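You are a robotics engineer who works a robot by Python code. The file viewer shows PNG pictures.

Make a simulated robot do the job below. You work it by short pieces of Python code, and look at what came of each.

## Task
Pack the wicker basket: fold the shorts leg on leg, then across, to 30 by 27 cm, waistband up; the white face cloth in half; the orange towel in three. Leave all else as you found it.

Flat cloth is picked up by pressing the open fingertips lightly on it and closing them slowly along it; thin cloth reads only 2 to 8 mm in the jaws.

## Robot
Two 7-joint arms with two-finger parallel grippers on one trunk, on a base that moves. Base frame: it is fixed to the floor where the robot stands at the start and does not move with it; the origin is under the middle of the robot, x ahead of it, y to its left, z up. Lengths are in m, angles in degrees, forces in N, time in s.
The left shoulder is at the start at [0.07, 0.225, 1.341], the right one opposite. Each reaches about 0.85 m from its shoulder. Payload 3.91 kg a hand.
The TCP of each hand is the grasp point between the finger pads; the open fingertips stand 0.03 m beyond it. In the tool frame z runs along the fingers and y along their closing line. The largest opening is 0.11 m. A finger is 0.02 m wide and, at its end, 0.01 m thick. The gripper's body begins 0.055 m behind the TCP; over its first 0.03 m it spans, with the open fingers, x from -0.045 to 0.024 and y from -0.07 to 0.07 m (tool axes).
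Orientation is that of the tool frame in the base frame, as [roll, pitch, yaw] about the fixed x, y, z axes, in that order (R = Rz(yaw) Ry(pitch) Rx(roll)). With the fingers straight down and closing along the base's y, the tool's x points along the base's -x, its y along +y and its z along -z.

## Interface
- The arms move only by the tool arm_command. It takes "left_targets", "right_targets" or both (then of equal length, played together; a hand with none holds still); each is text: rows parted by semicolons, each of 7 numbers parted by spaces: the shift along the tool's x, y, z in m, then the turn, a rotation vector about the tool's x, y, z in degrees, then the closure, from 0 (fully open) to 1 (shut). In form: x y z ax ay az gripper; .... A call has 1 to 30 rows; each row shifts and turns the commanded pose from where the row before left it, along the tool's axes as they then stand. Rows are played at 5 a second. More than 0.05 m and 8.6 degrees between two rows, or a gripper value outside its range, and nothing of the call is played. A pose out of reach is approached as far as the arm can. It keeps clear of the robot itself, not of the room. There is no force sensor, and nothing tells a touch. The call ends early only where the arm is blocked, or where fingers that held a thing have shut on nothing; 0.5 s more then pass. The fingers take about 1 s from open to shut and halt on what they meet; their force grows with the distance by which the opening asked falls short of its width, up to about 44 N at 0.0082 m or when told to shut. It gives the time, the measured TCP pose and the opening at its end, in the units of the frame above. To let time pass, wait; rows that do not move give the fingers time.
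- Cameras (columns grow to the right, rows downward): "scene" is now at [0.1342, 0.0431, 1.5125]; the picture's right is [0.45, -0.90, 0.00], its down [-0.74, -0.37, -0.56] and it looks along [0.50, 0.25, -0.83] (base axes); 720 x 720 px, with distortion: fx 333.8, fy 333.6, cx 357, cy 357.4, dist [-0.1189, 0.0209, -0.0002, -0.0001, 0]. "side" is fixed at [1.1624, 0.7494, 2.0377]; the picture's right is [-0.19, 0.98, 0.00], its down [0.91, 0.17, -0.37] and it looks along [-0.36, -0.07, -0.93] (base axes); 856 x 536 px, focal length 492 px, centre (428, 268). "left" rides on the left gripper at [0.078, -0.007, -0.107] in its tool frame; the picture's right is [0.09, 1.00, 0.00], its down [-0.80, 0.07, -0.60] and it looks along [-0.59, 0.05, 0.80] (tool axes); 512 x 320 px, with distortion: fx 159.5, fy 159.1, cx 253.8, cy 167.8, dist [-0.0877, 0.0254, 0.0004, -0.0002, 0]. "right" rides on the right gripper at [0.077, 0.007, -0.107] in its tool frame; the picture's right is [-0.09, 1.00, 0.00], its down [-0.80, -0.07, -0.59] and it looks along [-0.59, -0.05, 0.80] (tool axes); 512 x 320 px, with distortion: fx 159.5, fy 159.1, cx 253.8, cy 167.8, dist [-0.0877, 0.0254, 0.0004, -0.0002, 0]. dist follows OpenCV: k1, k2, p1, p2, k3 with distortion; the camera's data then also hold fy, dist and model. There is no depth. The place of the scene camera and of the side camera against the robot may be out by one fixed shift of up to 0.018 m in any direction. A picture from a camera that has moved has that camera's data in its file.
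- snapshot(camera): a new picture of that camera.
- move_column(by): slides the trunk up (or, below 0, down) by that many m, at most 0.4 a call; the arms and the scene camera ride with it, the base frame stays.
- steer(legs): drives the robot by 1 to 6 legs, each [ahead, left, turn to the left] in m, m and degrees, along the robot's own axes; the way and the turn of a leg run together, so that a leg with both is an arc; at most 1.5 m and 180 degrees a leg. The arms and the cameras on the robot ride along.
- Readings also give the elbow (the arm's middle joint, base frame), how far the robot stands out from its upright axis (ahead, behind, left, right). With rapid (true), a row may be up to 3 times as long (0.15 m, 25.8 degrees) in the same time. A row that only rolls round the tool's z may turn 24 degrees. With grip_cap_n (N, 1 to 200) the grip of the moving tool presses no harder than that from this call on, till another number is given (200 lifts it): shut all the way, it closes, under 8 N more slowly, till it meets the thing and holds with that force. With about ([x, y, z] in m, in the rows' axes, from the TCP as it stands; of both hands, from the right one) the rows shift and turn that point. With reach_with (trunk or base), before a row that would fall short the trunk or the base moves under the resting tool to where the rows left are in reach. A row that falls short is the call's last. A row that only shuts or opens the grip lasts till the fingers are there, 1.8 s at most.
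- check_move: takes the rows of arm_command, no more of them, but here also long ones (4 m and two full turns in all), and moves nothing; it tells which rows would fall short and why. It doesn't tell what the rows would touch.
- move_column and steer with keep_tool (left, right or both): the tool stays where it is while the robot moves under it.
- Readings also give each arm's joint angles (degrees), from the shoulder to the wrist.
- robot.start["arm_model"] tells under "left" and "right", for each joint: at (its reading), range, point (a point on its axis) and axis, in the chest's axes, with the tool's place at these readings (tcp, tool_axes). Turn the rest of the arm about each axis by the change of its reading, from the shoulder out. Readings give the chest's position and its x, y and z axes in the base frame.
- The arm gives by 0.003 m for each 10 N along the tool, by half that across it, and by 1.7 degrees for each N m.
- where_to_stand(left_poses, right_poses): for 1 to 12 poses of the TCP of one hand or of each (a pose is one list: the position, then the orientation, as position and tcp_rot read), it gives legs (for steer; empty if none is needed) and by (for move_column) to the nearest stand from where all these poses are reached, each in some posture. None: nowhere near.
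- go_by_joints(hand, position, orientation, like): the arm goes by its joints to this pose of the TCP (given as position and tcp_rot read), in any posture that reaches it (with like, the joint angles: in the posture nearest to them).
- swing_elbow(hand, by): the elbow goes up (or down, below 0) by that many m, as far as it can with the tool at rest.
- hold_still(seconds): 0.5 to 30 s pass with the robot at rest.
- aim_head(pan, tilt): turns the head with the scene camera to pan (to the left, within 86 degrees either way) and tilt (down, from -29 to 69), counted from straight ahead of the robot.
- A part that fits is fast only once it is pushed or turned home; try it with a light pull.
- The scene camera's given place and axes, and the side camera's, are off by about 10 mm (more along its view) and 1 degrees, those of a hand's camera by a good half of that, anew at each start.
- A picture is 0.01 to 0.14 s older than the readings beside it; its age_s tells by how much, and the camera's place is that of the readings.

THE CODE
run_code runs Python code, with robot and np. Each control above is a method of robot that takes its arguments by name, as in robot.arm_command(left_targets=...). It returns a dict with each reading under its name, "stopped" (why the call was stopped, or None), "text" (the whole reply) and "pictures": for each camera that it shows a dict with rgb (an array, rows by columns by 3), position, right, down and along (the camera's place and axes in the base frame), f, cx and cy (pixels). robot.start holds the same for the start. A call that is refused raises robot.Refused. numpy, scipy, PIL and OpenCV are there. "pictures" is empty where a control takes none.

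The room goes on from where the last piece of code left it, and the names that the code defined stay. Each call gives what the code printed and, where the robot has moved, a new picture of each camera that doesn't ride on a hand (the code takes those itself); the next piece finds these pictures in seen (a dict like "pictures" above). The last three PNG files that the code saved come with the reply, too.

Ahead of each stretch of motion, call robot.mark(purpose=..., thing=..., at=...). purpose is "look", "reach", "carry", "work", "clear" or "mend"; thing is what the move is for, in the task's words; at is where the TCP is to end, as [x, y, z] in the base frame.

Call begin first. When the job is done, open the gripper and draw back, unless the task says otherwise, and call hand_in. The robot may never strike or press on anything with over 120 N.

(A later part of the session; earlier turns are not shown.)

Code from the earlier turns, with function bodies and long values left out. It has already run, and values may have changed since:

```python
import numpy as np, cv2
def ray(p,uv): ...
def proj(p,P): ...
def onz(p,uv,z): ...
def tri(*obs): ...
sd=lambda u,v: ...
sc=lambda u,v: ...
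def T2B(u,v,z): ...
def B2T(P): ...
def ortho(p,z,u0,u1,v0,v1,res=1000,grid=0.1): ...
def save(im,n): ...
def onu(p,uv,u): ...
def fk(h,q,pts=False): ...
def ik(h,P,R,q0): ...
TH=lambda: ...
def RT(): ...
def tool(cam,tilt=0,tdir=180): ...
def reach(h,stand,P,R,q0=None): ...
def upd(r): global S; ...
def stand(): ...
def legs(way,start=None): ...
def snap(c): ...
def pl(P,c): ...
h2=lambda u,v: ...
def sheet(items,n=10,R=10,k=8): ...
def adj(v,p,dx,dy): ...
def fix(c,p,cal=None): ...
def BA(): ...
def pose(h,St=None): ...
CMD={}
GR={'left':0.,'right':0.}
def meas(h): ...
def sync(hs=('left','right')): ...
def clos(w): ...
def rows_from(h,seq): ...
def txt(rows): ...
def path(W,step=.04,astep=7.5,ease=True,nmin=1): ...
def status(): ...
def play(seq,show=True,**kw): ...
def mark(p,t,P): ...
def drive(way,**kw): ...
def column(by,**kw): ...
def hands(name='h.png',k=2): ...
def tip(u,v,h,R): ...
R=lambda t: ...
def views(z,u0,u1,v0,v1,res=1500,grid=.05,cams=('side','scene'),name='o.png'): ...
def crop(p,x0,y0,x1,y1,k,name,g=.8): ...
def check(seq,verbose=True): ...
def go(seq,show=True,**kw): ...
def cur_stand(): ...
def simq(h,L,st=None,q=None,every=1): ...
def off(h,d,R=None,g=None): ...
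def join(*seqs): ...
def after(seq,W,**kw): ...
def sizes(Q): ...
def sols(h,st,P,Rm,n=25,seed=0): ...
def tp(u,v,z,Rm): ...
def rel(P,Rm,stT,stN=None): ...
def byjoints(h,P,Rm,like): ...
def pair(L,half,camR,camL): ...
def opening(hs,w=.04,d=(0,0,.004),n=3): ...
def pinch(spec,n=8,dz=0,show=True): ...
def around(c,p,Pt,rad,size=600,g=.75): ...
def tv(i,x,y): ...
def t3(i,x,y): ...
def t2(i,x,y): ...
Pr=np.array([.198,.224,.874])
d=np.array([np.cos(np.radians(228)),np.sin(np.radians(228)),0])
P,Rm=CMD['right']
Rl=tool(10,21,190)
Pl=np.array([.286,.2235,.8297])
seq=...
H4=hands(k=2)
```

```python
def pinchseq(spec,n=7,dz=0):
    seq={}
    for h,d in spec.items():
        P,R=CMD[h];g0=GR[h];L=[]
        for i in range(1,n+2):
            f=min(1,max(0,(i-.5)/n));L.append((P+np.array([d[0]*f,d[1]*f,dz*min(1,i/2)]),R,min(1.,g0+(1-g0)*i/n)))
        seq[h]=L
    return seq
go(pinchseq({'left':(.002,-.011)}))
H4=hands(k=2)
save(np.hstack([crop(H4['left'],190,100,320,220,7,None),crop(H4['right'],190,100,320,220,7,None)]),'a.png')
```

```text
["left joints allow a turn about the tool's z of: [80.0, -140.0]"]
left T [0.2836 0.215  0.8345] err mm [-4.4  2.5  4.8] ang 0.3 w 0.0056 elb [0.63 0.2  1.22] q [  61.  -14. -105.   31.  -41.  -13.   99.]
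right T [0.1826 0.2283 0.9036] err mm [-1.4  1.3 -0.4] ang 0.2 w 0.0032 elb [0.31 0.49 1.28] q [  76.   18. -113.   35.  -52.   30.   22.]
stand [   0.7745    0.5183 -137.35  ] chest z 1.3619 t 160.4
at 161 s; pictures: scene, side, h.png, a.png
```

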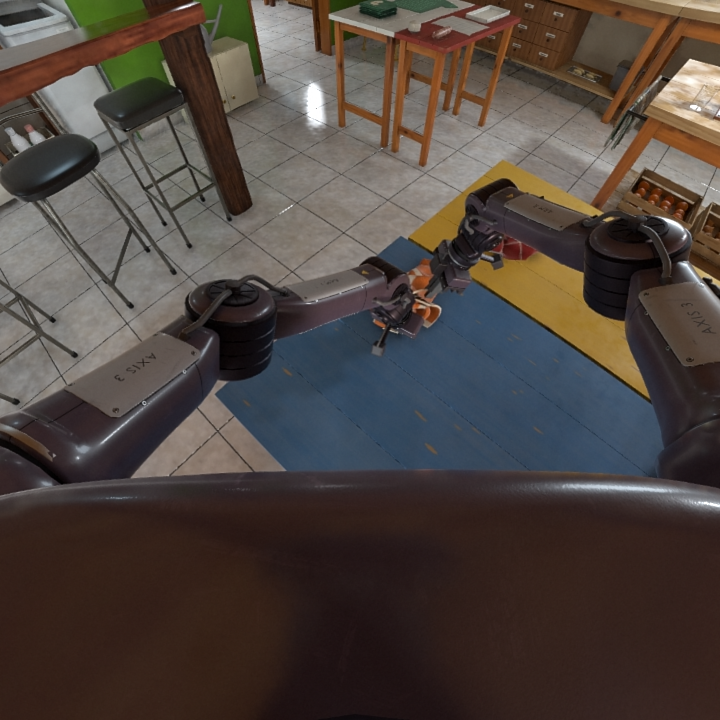

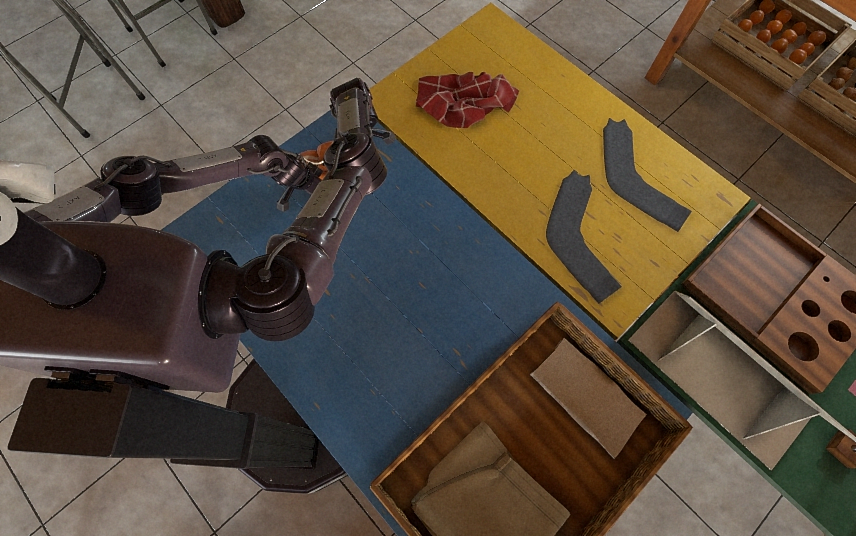

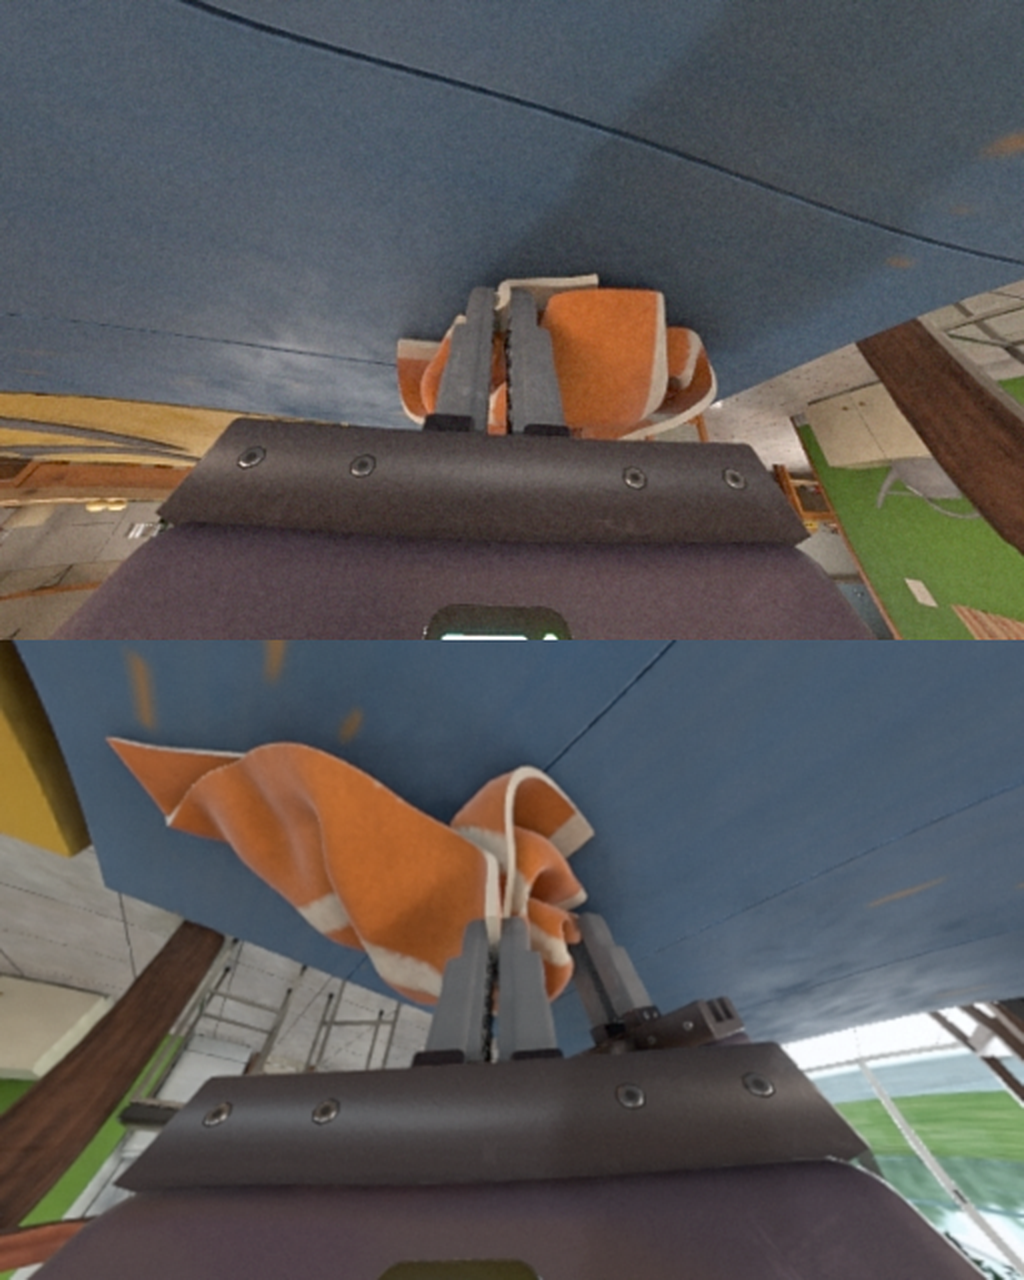

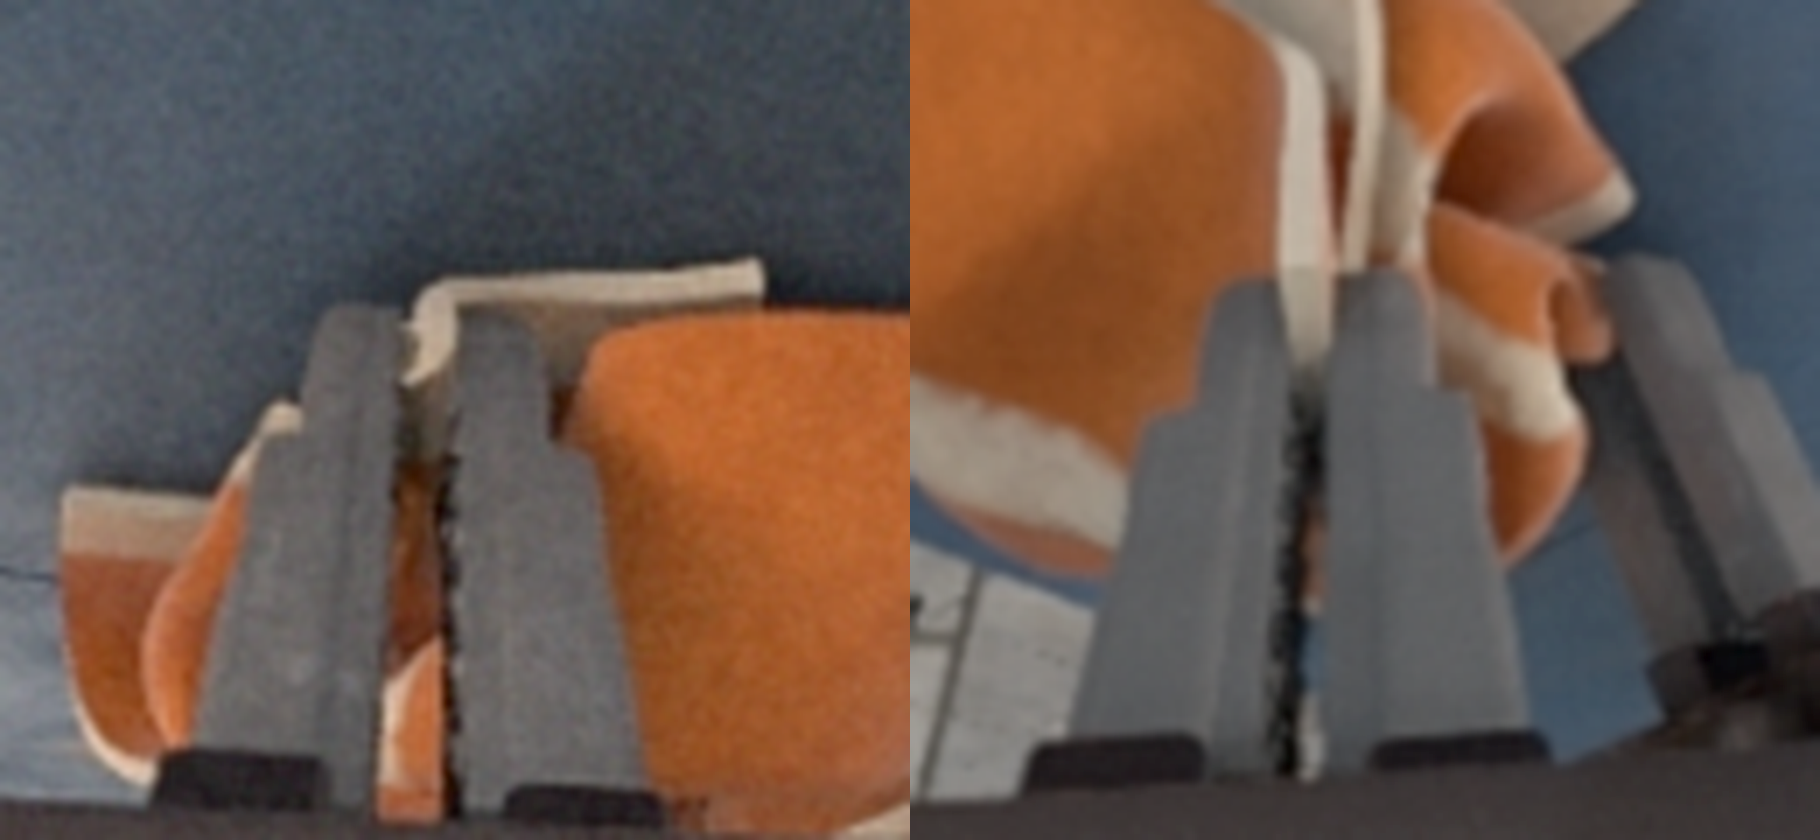

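```python
seq=path({'right':[((.19,.235,.97),tool(145,10,-50),None),((.20,.27,1.08),tool(160,0,0),None),((.21,.30,1.17),tool(165,5,255),None)],
          'left':[((.33,.215,.89),tool(5,15,190),None),((.46,.21,1.05),tool(-10,5,190),None),((.56,.205,1.17),tool(-15,5,255),None)]},step=.025)
mark('work','orange towel',(.21,.30,1.17))
go(seq);H=hands()
```

```text
["left joints allow a turn about the tool's z of: [310.0, -40.0]", "right joints allow a turn about the tool's z of: [160.0, -200.0]"]
left T [0.5585 0.2058 1.1713] err mm [-1.5  0.8  1.3] ang 0.2 w 0.0048 elb [0.79 0.07 1.52] q [ 128.   26. -112.  127.  -70.   20.  130.]
right T [0.2091 0.3017 1.1698] err mm [-0.9  1.7 -0.2] ang 0.3 w 0.0028 elb [0.29 0.61 1.47] q [ 118.   38. -120.   88.  -74.   21.   16.]
stand [   0.7746    0.5182 -137.35  ] chest z 1.3615 t 164.8
at 165 s; pictures: scene, side, h.png
```

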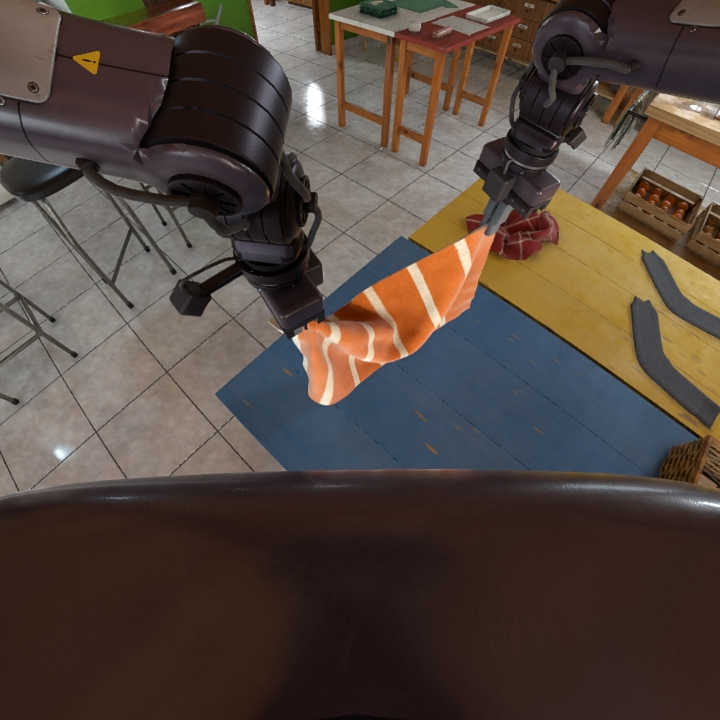

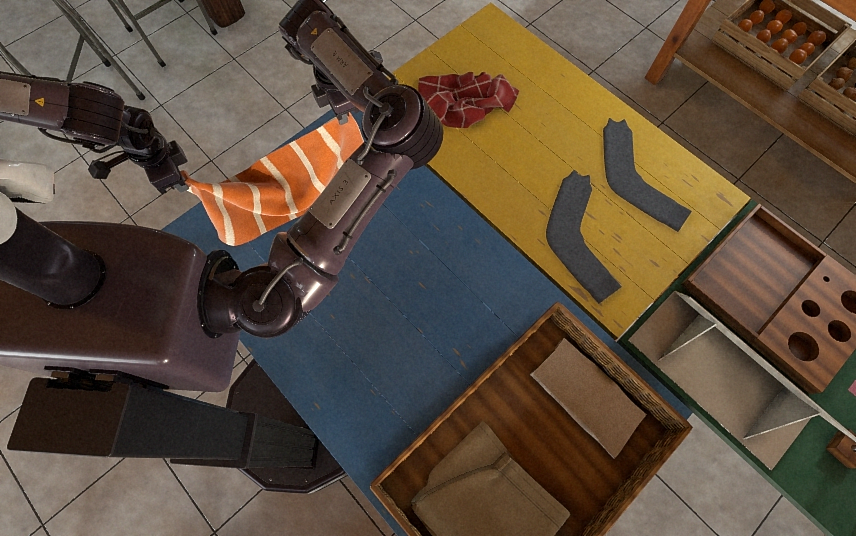

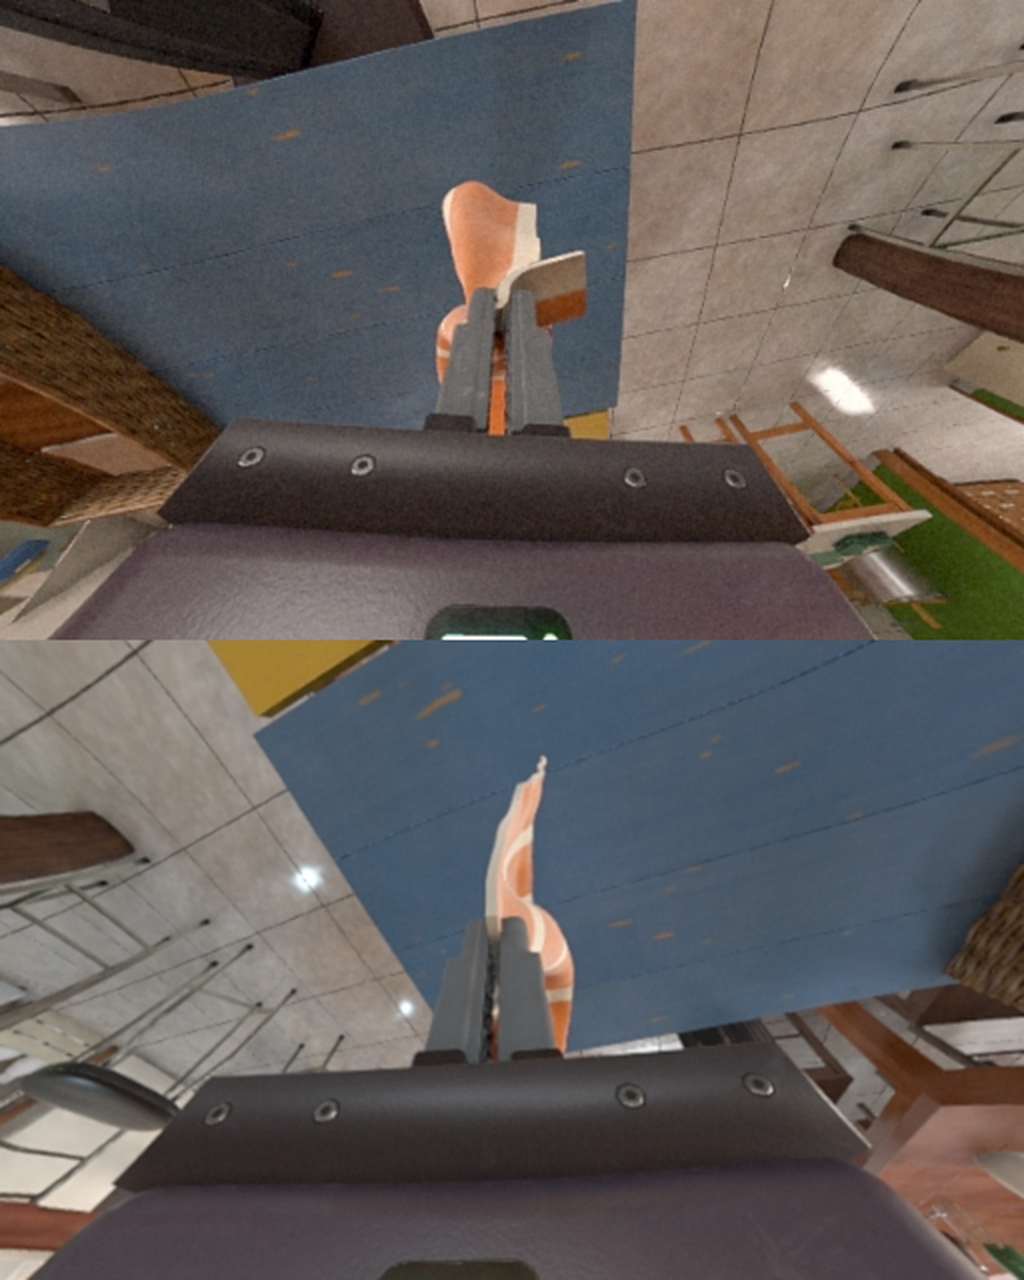

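```python
PP={c:snap(c) for c in('scene','side')}
save(crop(PP['side'],160,90,400,270,7,None),'a.png');save(crop(PP['scene'],250,200,520,420,6,None),'b.png');save(crop(H['left'],190,70,320,220,8,None),'c.png')
```

```text
at 168 s; pictures: a.png, b.png, c.png
```

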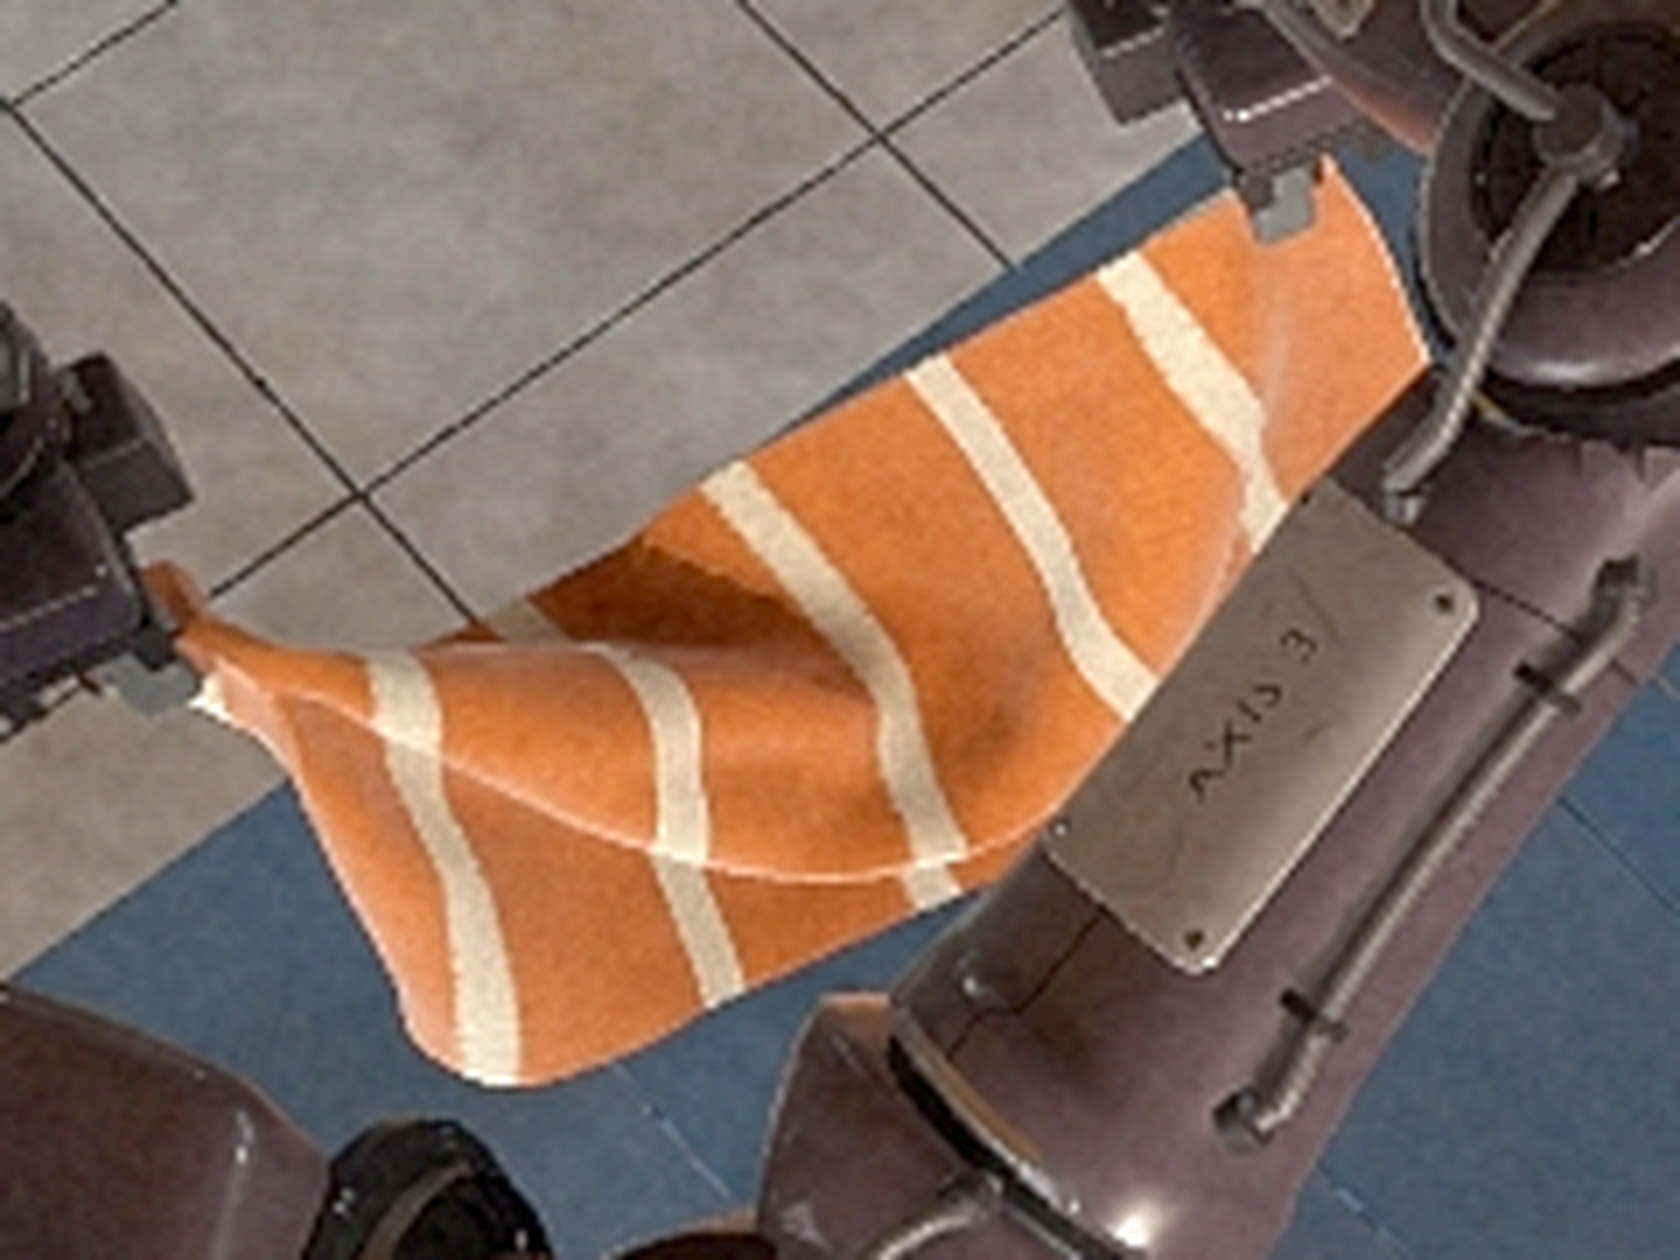

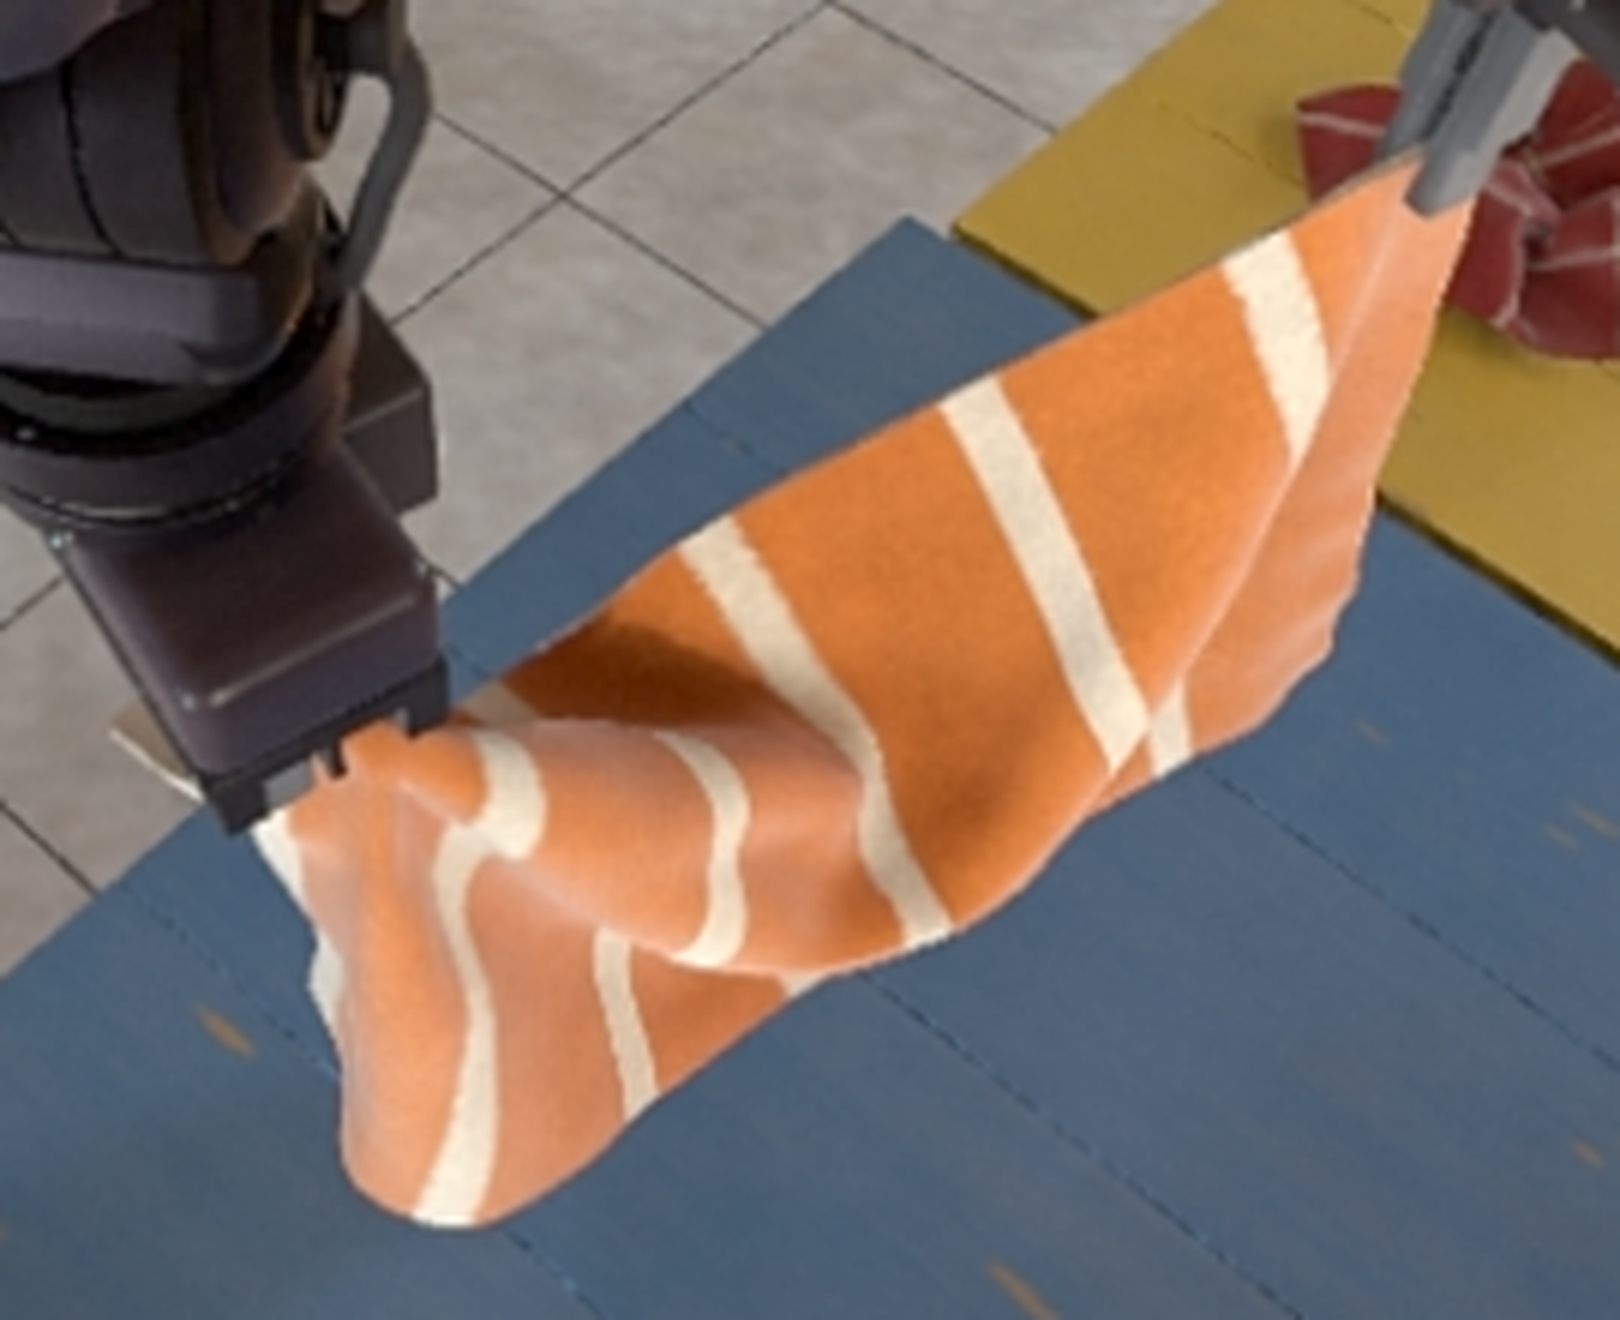

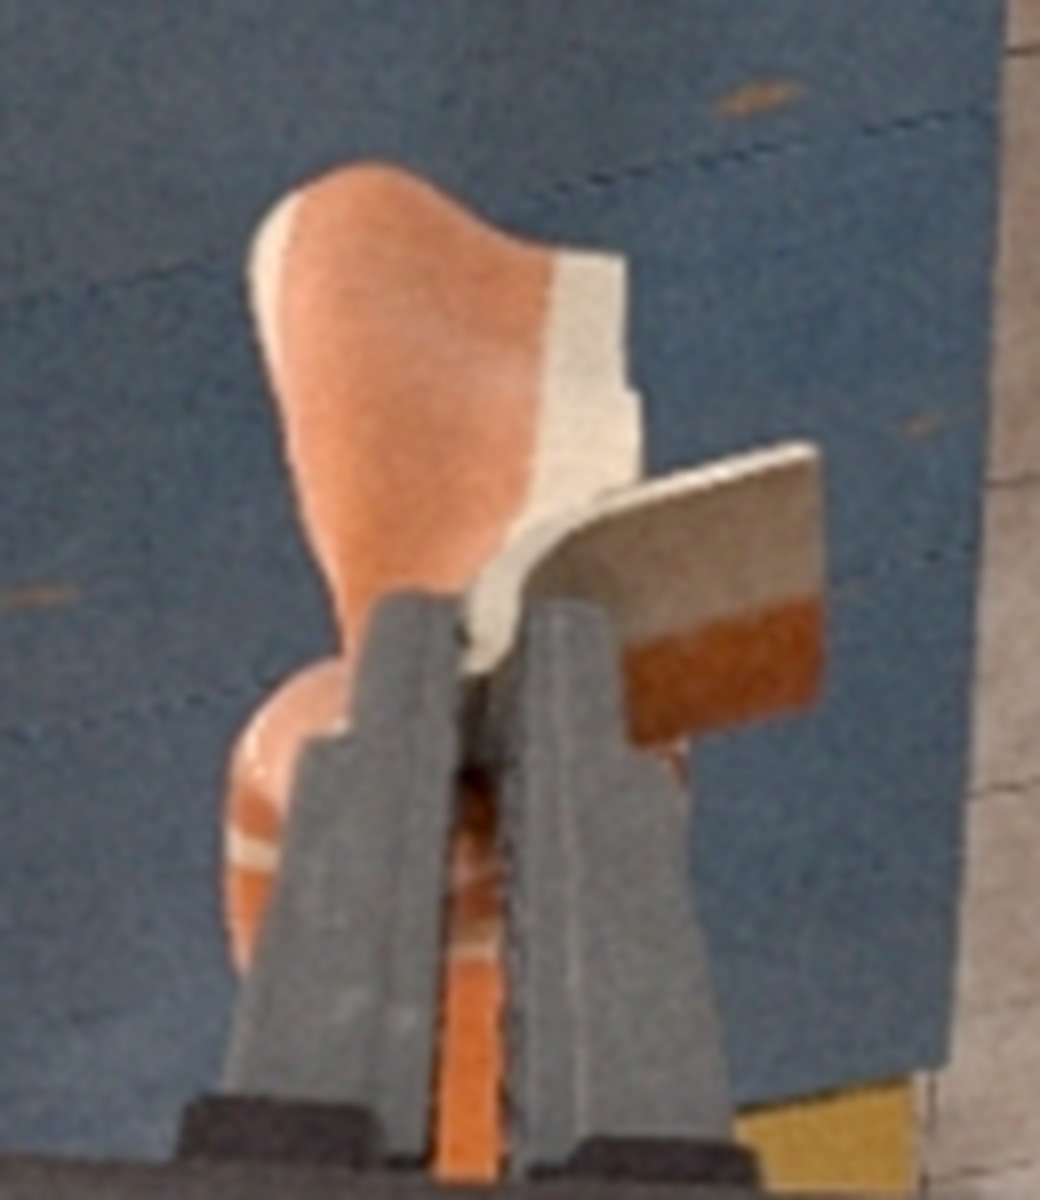

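```python
psd=fix('side',PP['side']);psc=fix('scene',PP['scene'])
sA=lambda x,y:(psd,(160+(x+.5)/7-.5,90+(y+.5)/7-.5));sB=lambda x,y:(psc,(250+(x+.5)/6-.5,200+(y+.5)/6-.5))
Q={}
for k,v in {'t1':[sA(1125,262),sB(1255,248)],'t2':[sA(925,365),sB(968,392)],'t3':[sA(722,472),sB(705,532)],'t4':[sA(505,612),sB(485,700)],'b5':[sA(488,1085),sB(450,1225)],'b4':[sA(725,1000),sB(640,1108)],'b3':[sA(940,897),sB(805,985)],'finger':[sA(1283,235),sB(1432,210)]}.items():
    X_,e=tri(*v);Q[k]=B2T(X_);print(k,Q[k],np.round(e,3))
for a,b in(('t1','t2'),('t2','t3'),('t3','t4'),('b5','b4'),('b4','b3'),('t3','b3'),('finger','t1')): print(a,b,np.linalg.norm(Q[a]-Q[b]))
print(B2T(tri(sB(1335,650),(fix('right',H['right']),h2(543,758)))[0]))
```

```text
t1 [0.2538 0.2802 1.1408] [0.003 0.003]
t2 [0.312  0.2327 1.0941] [0.003 0.003]
t3 [0.3786 0.1912 1.056 ] [0.003 0.003]
t4 [0.4633 0.1814 1.0499] [0.003 0.003]
b5 [0.5676 0.2601 0.9588] [0. 0.]
b4 [0.4869 0.2639 0.9143] [0.001 0.001]
b3 [0.4009 0.2664 0.8822] [0.002 0.002]
finger [0.2133 0.3112 1.1477] [0.003 0.003]
t1 t2 0.08842501050576392
t2 t3 0.0871978512620992
t3 t4 0.08551654330952682
b5 b4 0.09228205615856674
b4 b3 0.09178119869344038
t3 b3 0.1907424745895643
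finger t1 0.051476384798654434
[0.1614 0.3357 0.9017]
at 168 s; pictures: none, as the robot has not moved
```

```python
def tq(u,v,h,Rm,g=None): return (np.array([u,v,.809+h])-.021*Rm[:,2],Rm,g)   # fingertip at height h over the table
Ra=lambda t:tool(180,t,270);La=lambda t:tool(0,t,270)
s1=path({'right':[tq(.15,.22,.325,tool(175,12,265)),tq(.125,.165,.285,Ra(17))],'left':[tq(.585,.165,.29,tool(-6,8,265)),tq(.598,.15,.222,La(12))]},step=.022)
s2=after(s1,{'right':[tq(.125,.19,.235,Ra(17)),tq(.125,.26,.165,Ra(18))],'left':[tq(.598,.17,.175,La(14)),tq(.598,.22,.118,La(16))]},step=.022)
mark('work','orange towel',s2['right'][-1][0])
go(s2);H=hands()
```

```text
["left joints allow a turn about the tool's z of: [340.0, -20.0]", "right joints allow a turn about the tool's z of: [210.0, -180.0]"]
left T [0.5972 0.2261 0.9476] err mm [-0.8  0.3  0.4] ang 0.1 w 0.0048 elb [0.67 0.08 1.37] q [  94.    8. -128.  118.  -69.  -20.  155.]
right T [0.124  0.2681 0.9932] err mm [-1.   1.6 -0.8] ang 0.1 w 0.0028 elb [0.27 0.58 1.37] q [  94.   36. -124.   65.  -43.   19.   -9.]
stand [   0.7746    0.5182 -137.35  ] chest z 1.3609 t 172.5
at 173 s; pictures: scene, side, h.png
```

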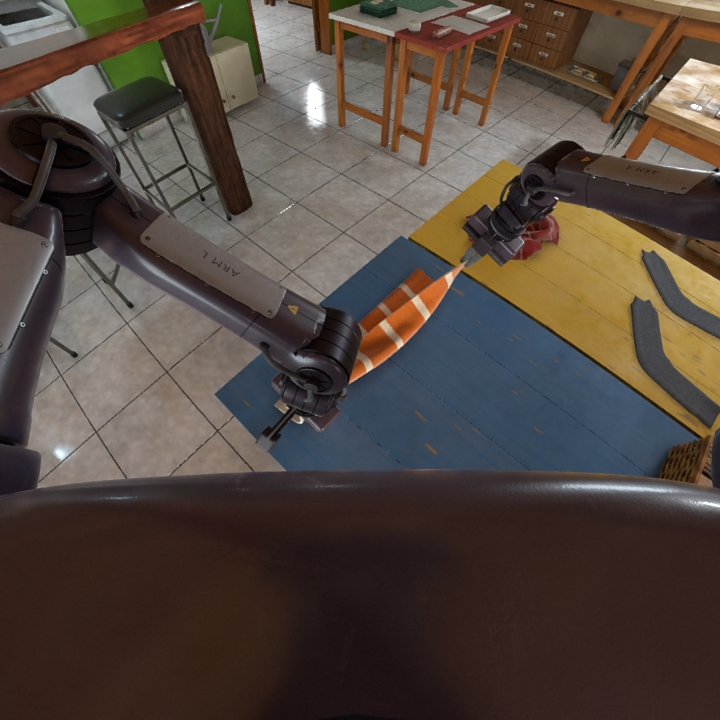

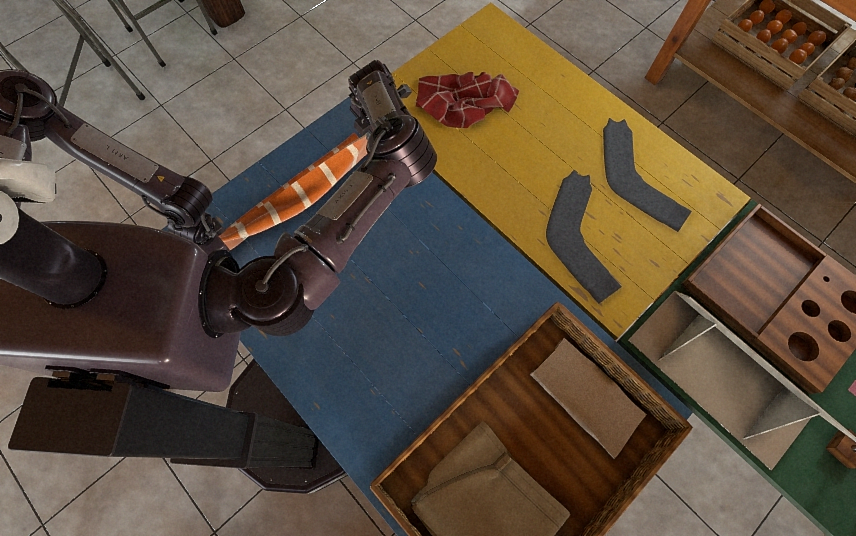

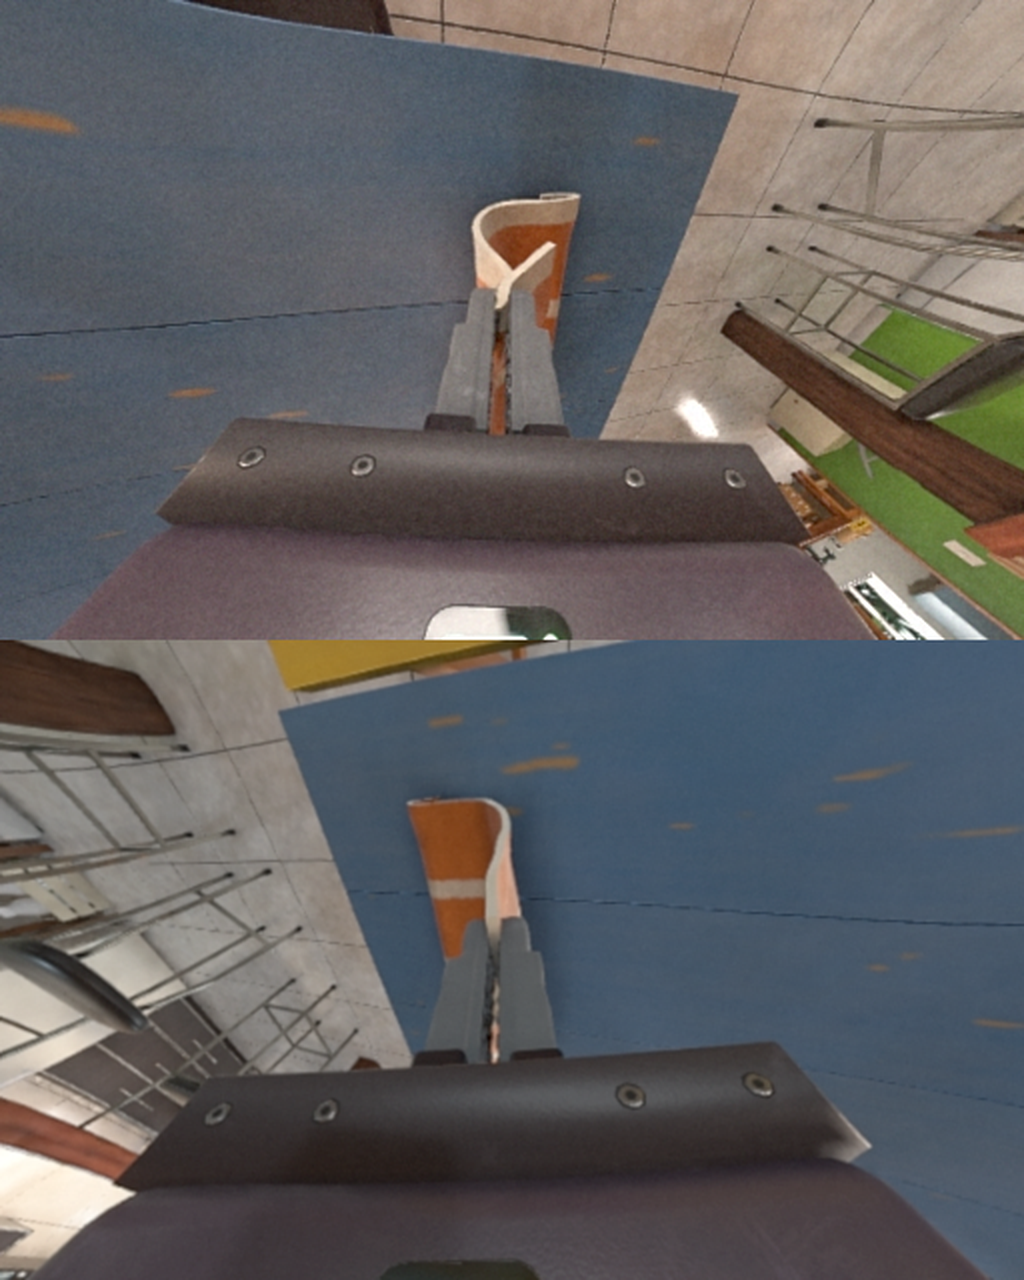

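```python
st=stand();mark('work','orange towel',(.155,.57,.993))
drive([(st[0]+.03,st[1]+.30,st[2])]);status()
H=hands()
save(np.hstack([crop(H['left'],200,70,330,190,7,None),crop(H['right'],170,60,300,180,7,None)]),'a.png')
```

```text
drive [   0.7997    0.8134 -137.25  ] []
left T [0.6233 0.5277 0.9481] err mm [0. 0. 0.] ang 0.0 w 0.0048 elb [0.7  0.38 1.37] q [  94.    8. -128.  118.  -69.  -20.  155.]
right T [0.1512 0.5696 0.9942] err mm [0. 0. 0.] ang 0.0 w 0.0028 elb [0.3  0.88 1.37] q [  94.   36. -124.   65.  -43.   19.   -9.]
stand [   0.7997    0.8134 -137.25  ] chest z 1.3609 t 175.8
at 176 s; pictures: scene, side, h.png, a.png
```

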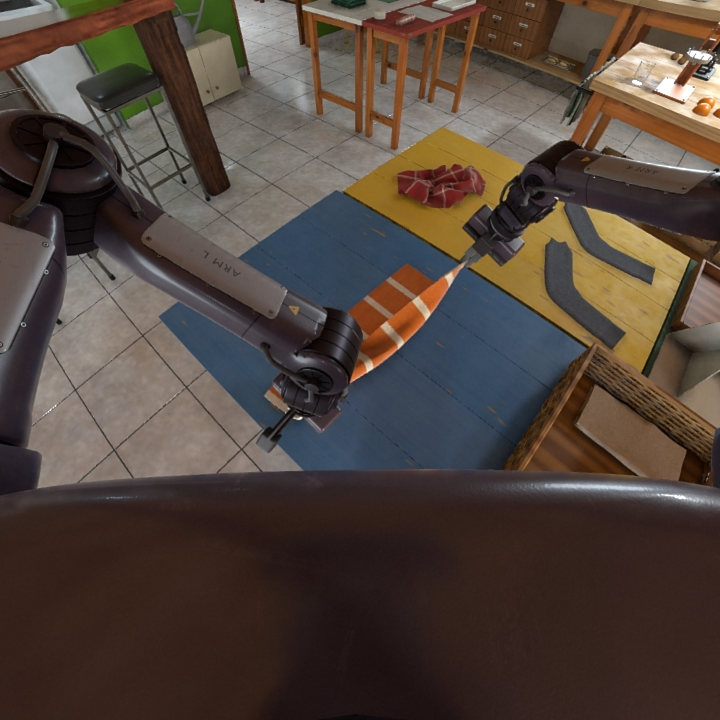

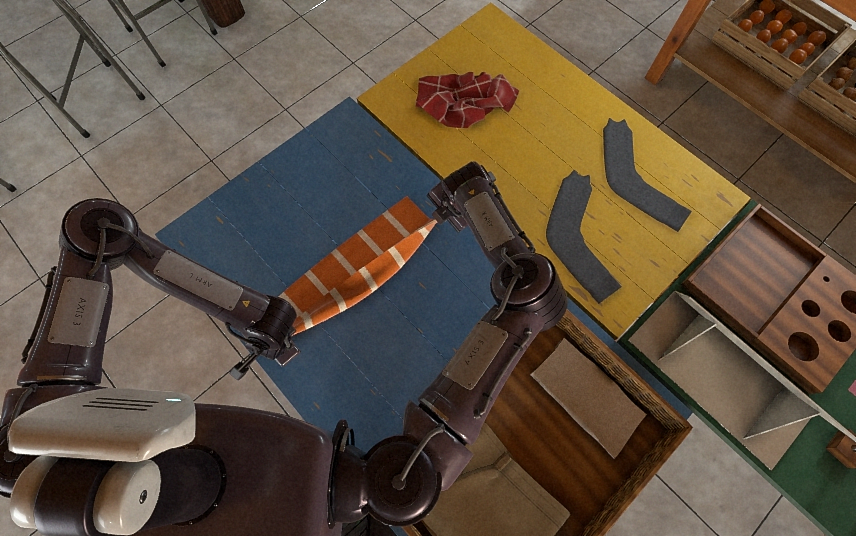

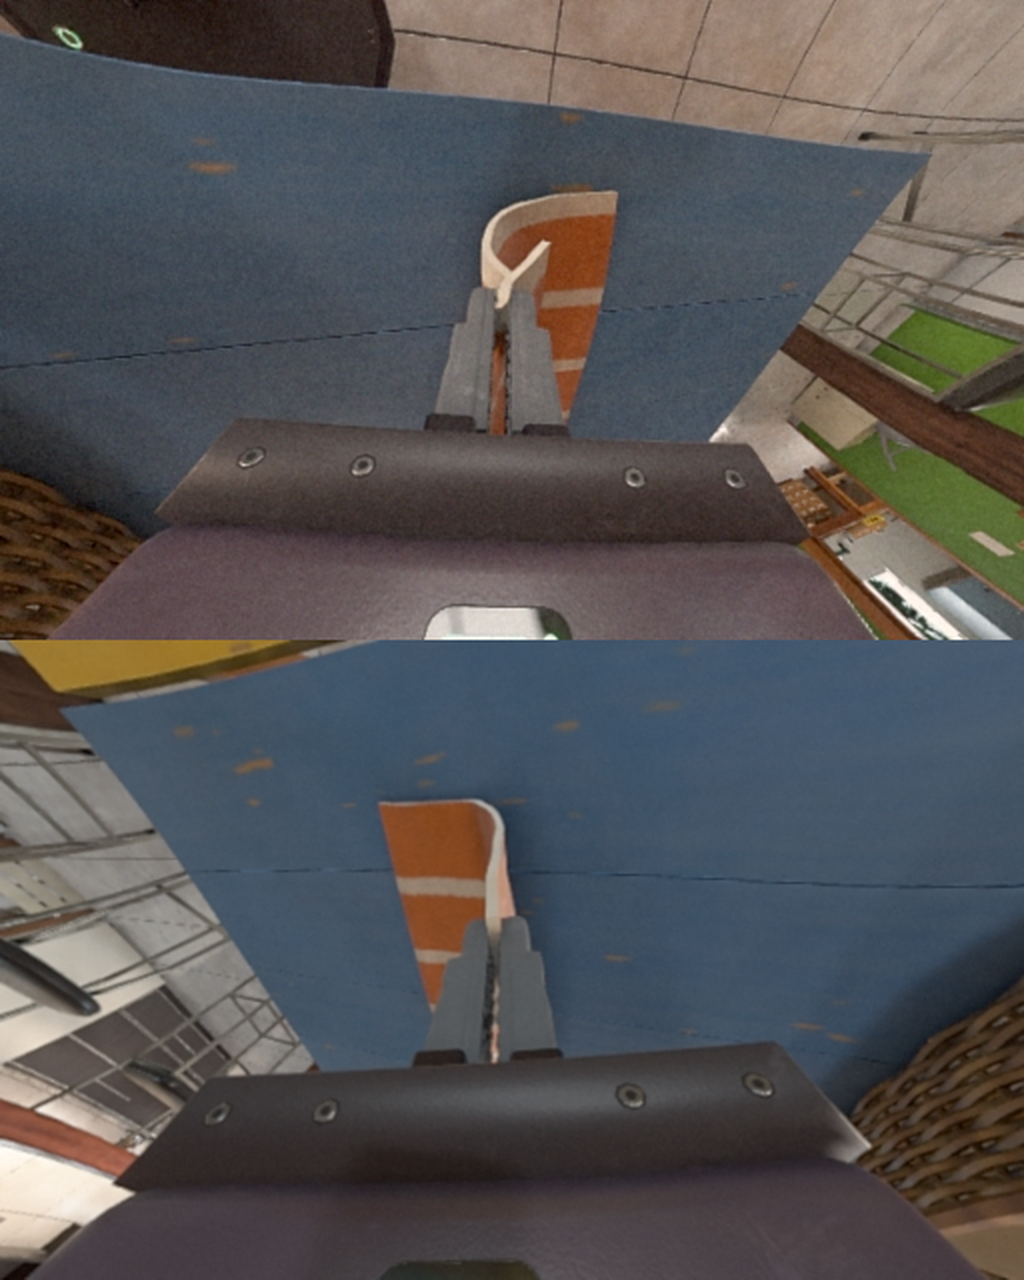

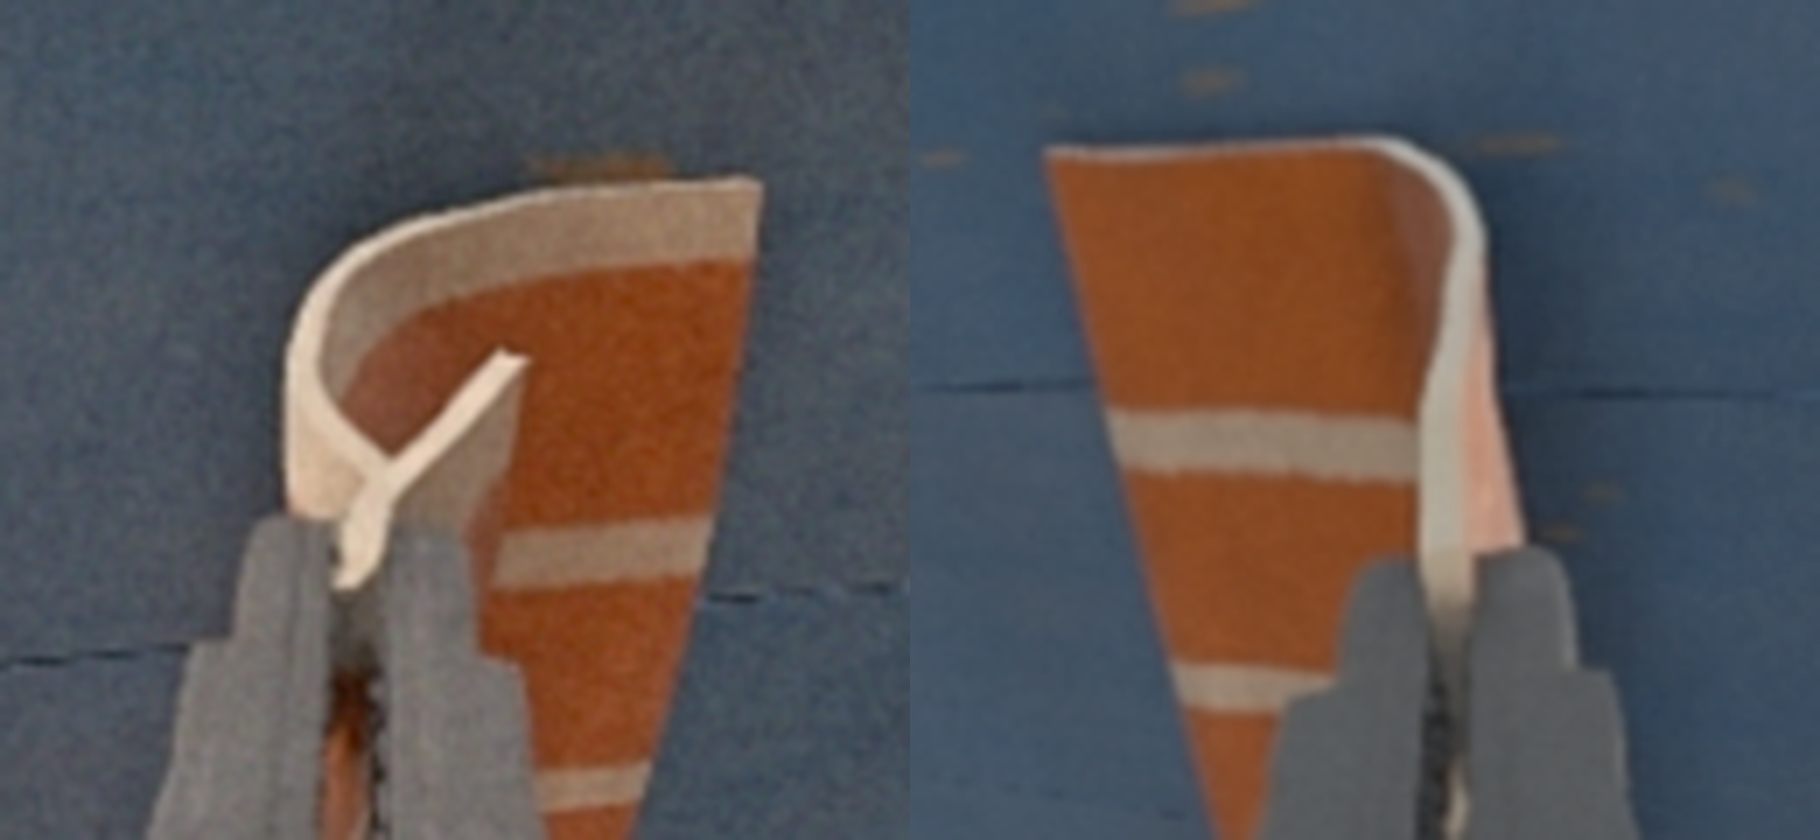

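```python
cl=B2T(onz(fix('left',H['left']),h2(617,192),.813));cr=B2T(onz(fix('right',H['right']),h2(379,802),.813));print(cl,cr,np.linalg.norm(cl-cr))
seq=path({'right':[tq(.151,.635,.085,Ra(25)),tq(.151,.695,.015,Ra(32))],'left':[tq(.625,.575,.062,La(20)),tq(.626,.625,.018,La(25))]},step=.022)
check(seq)
PP=views(.813,0,.75,.3,.85,1200)
```

```text
[0.6513 0.3951 0.813 ] [0.1136 0.3902 0.813 ] 0.5377601911995298
11 rows: every row is in reach
at 177 s; pictures: scene, side, o.png
```

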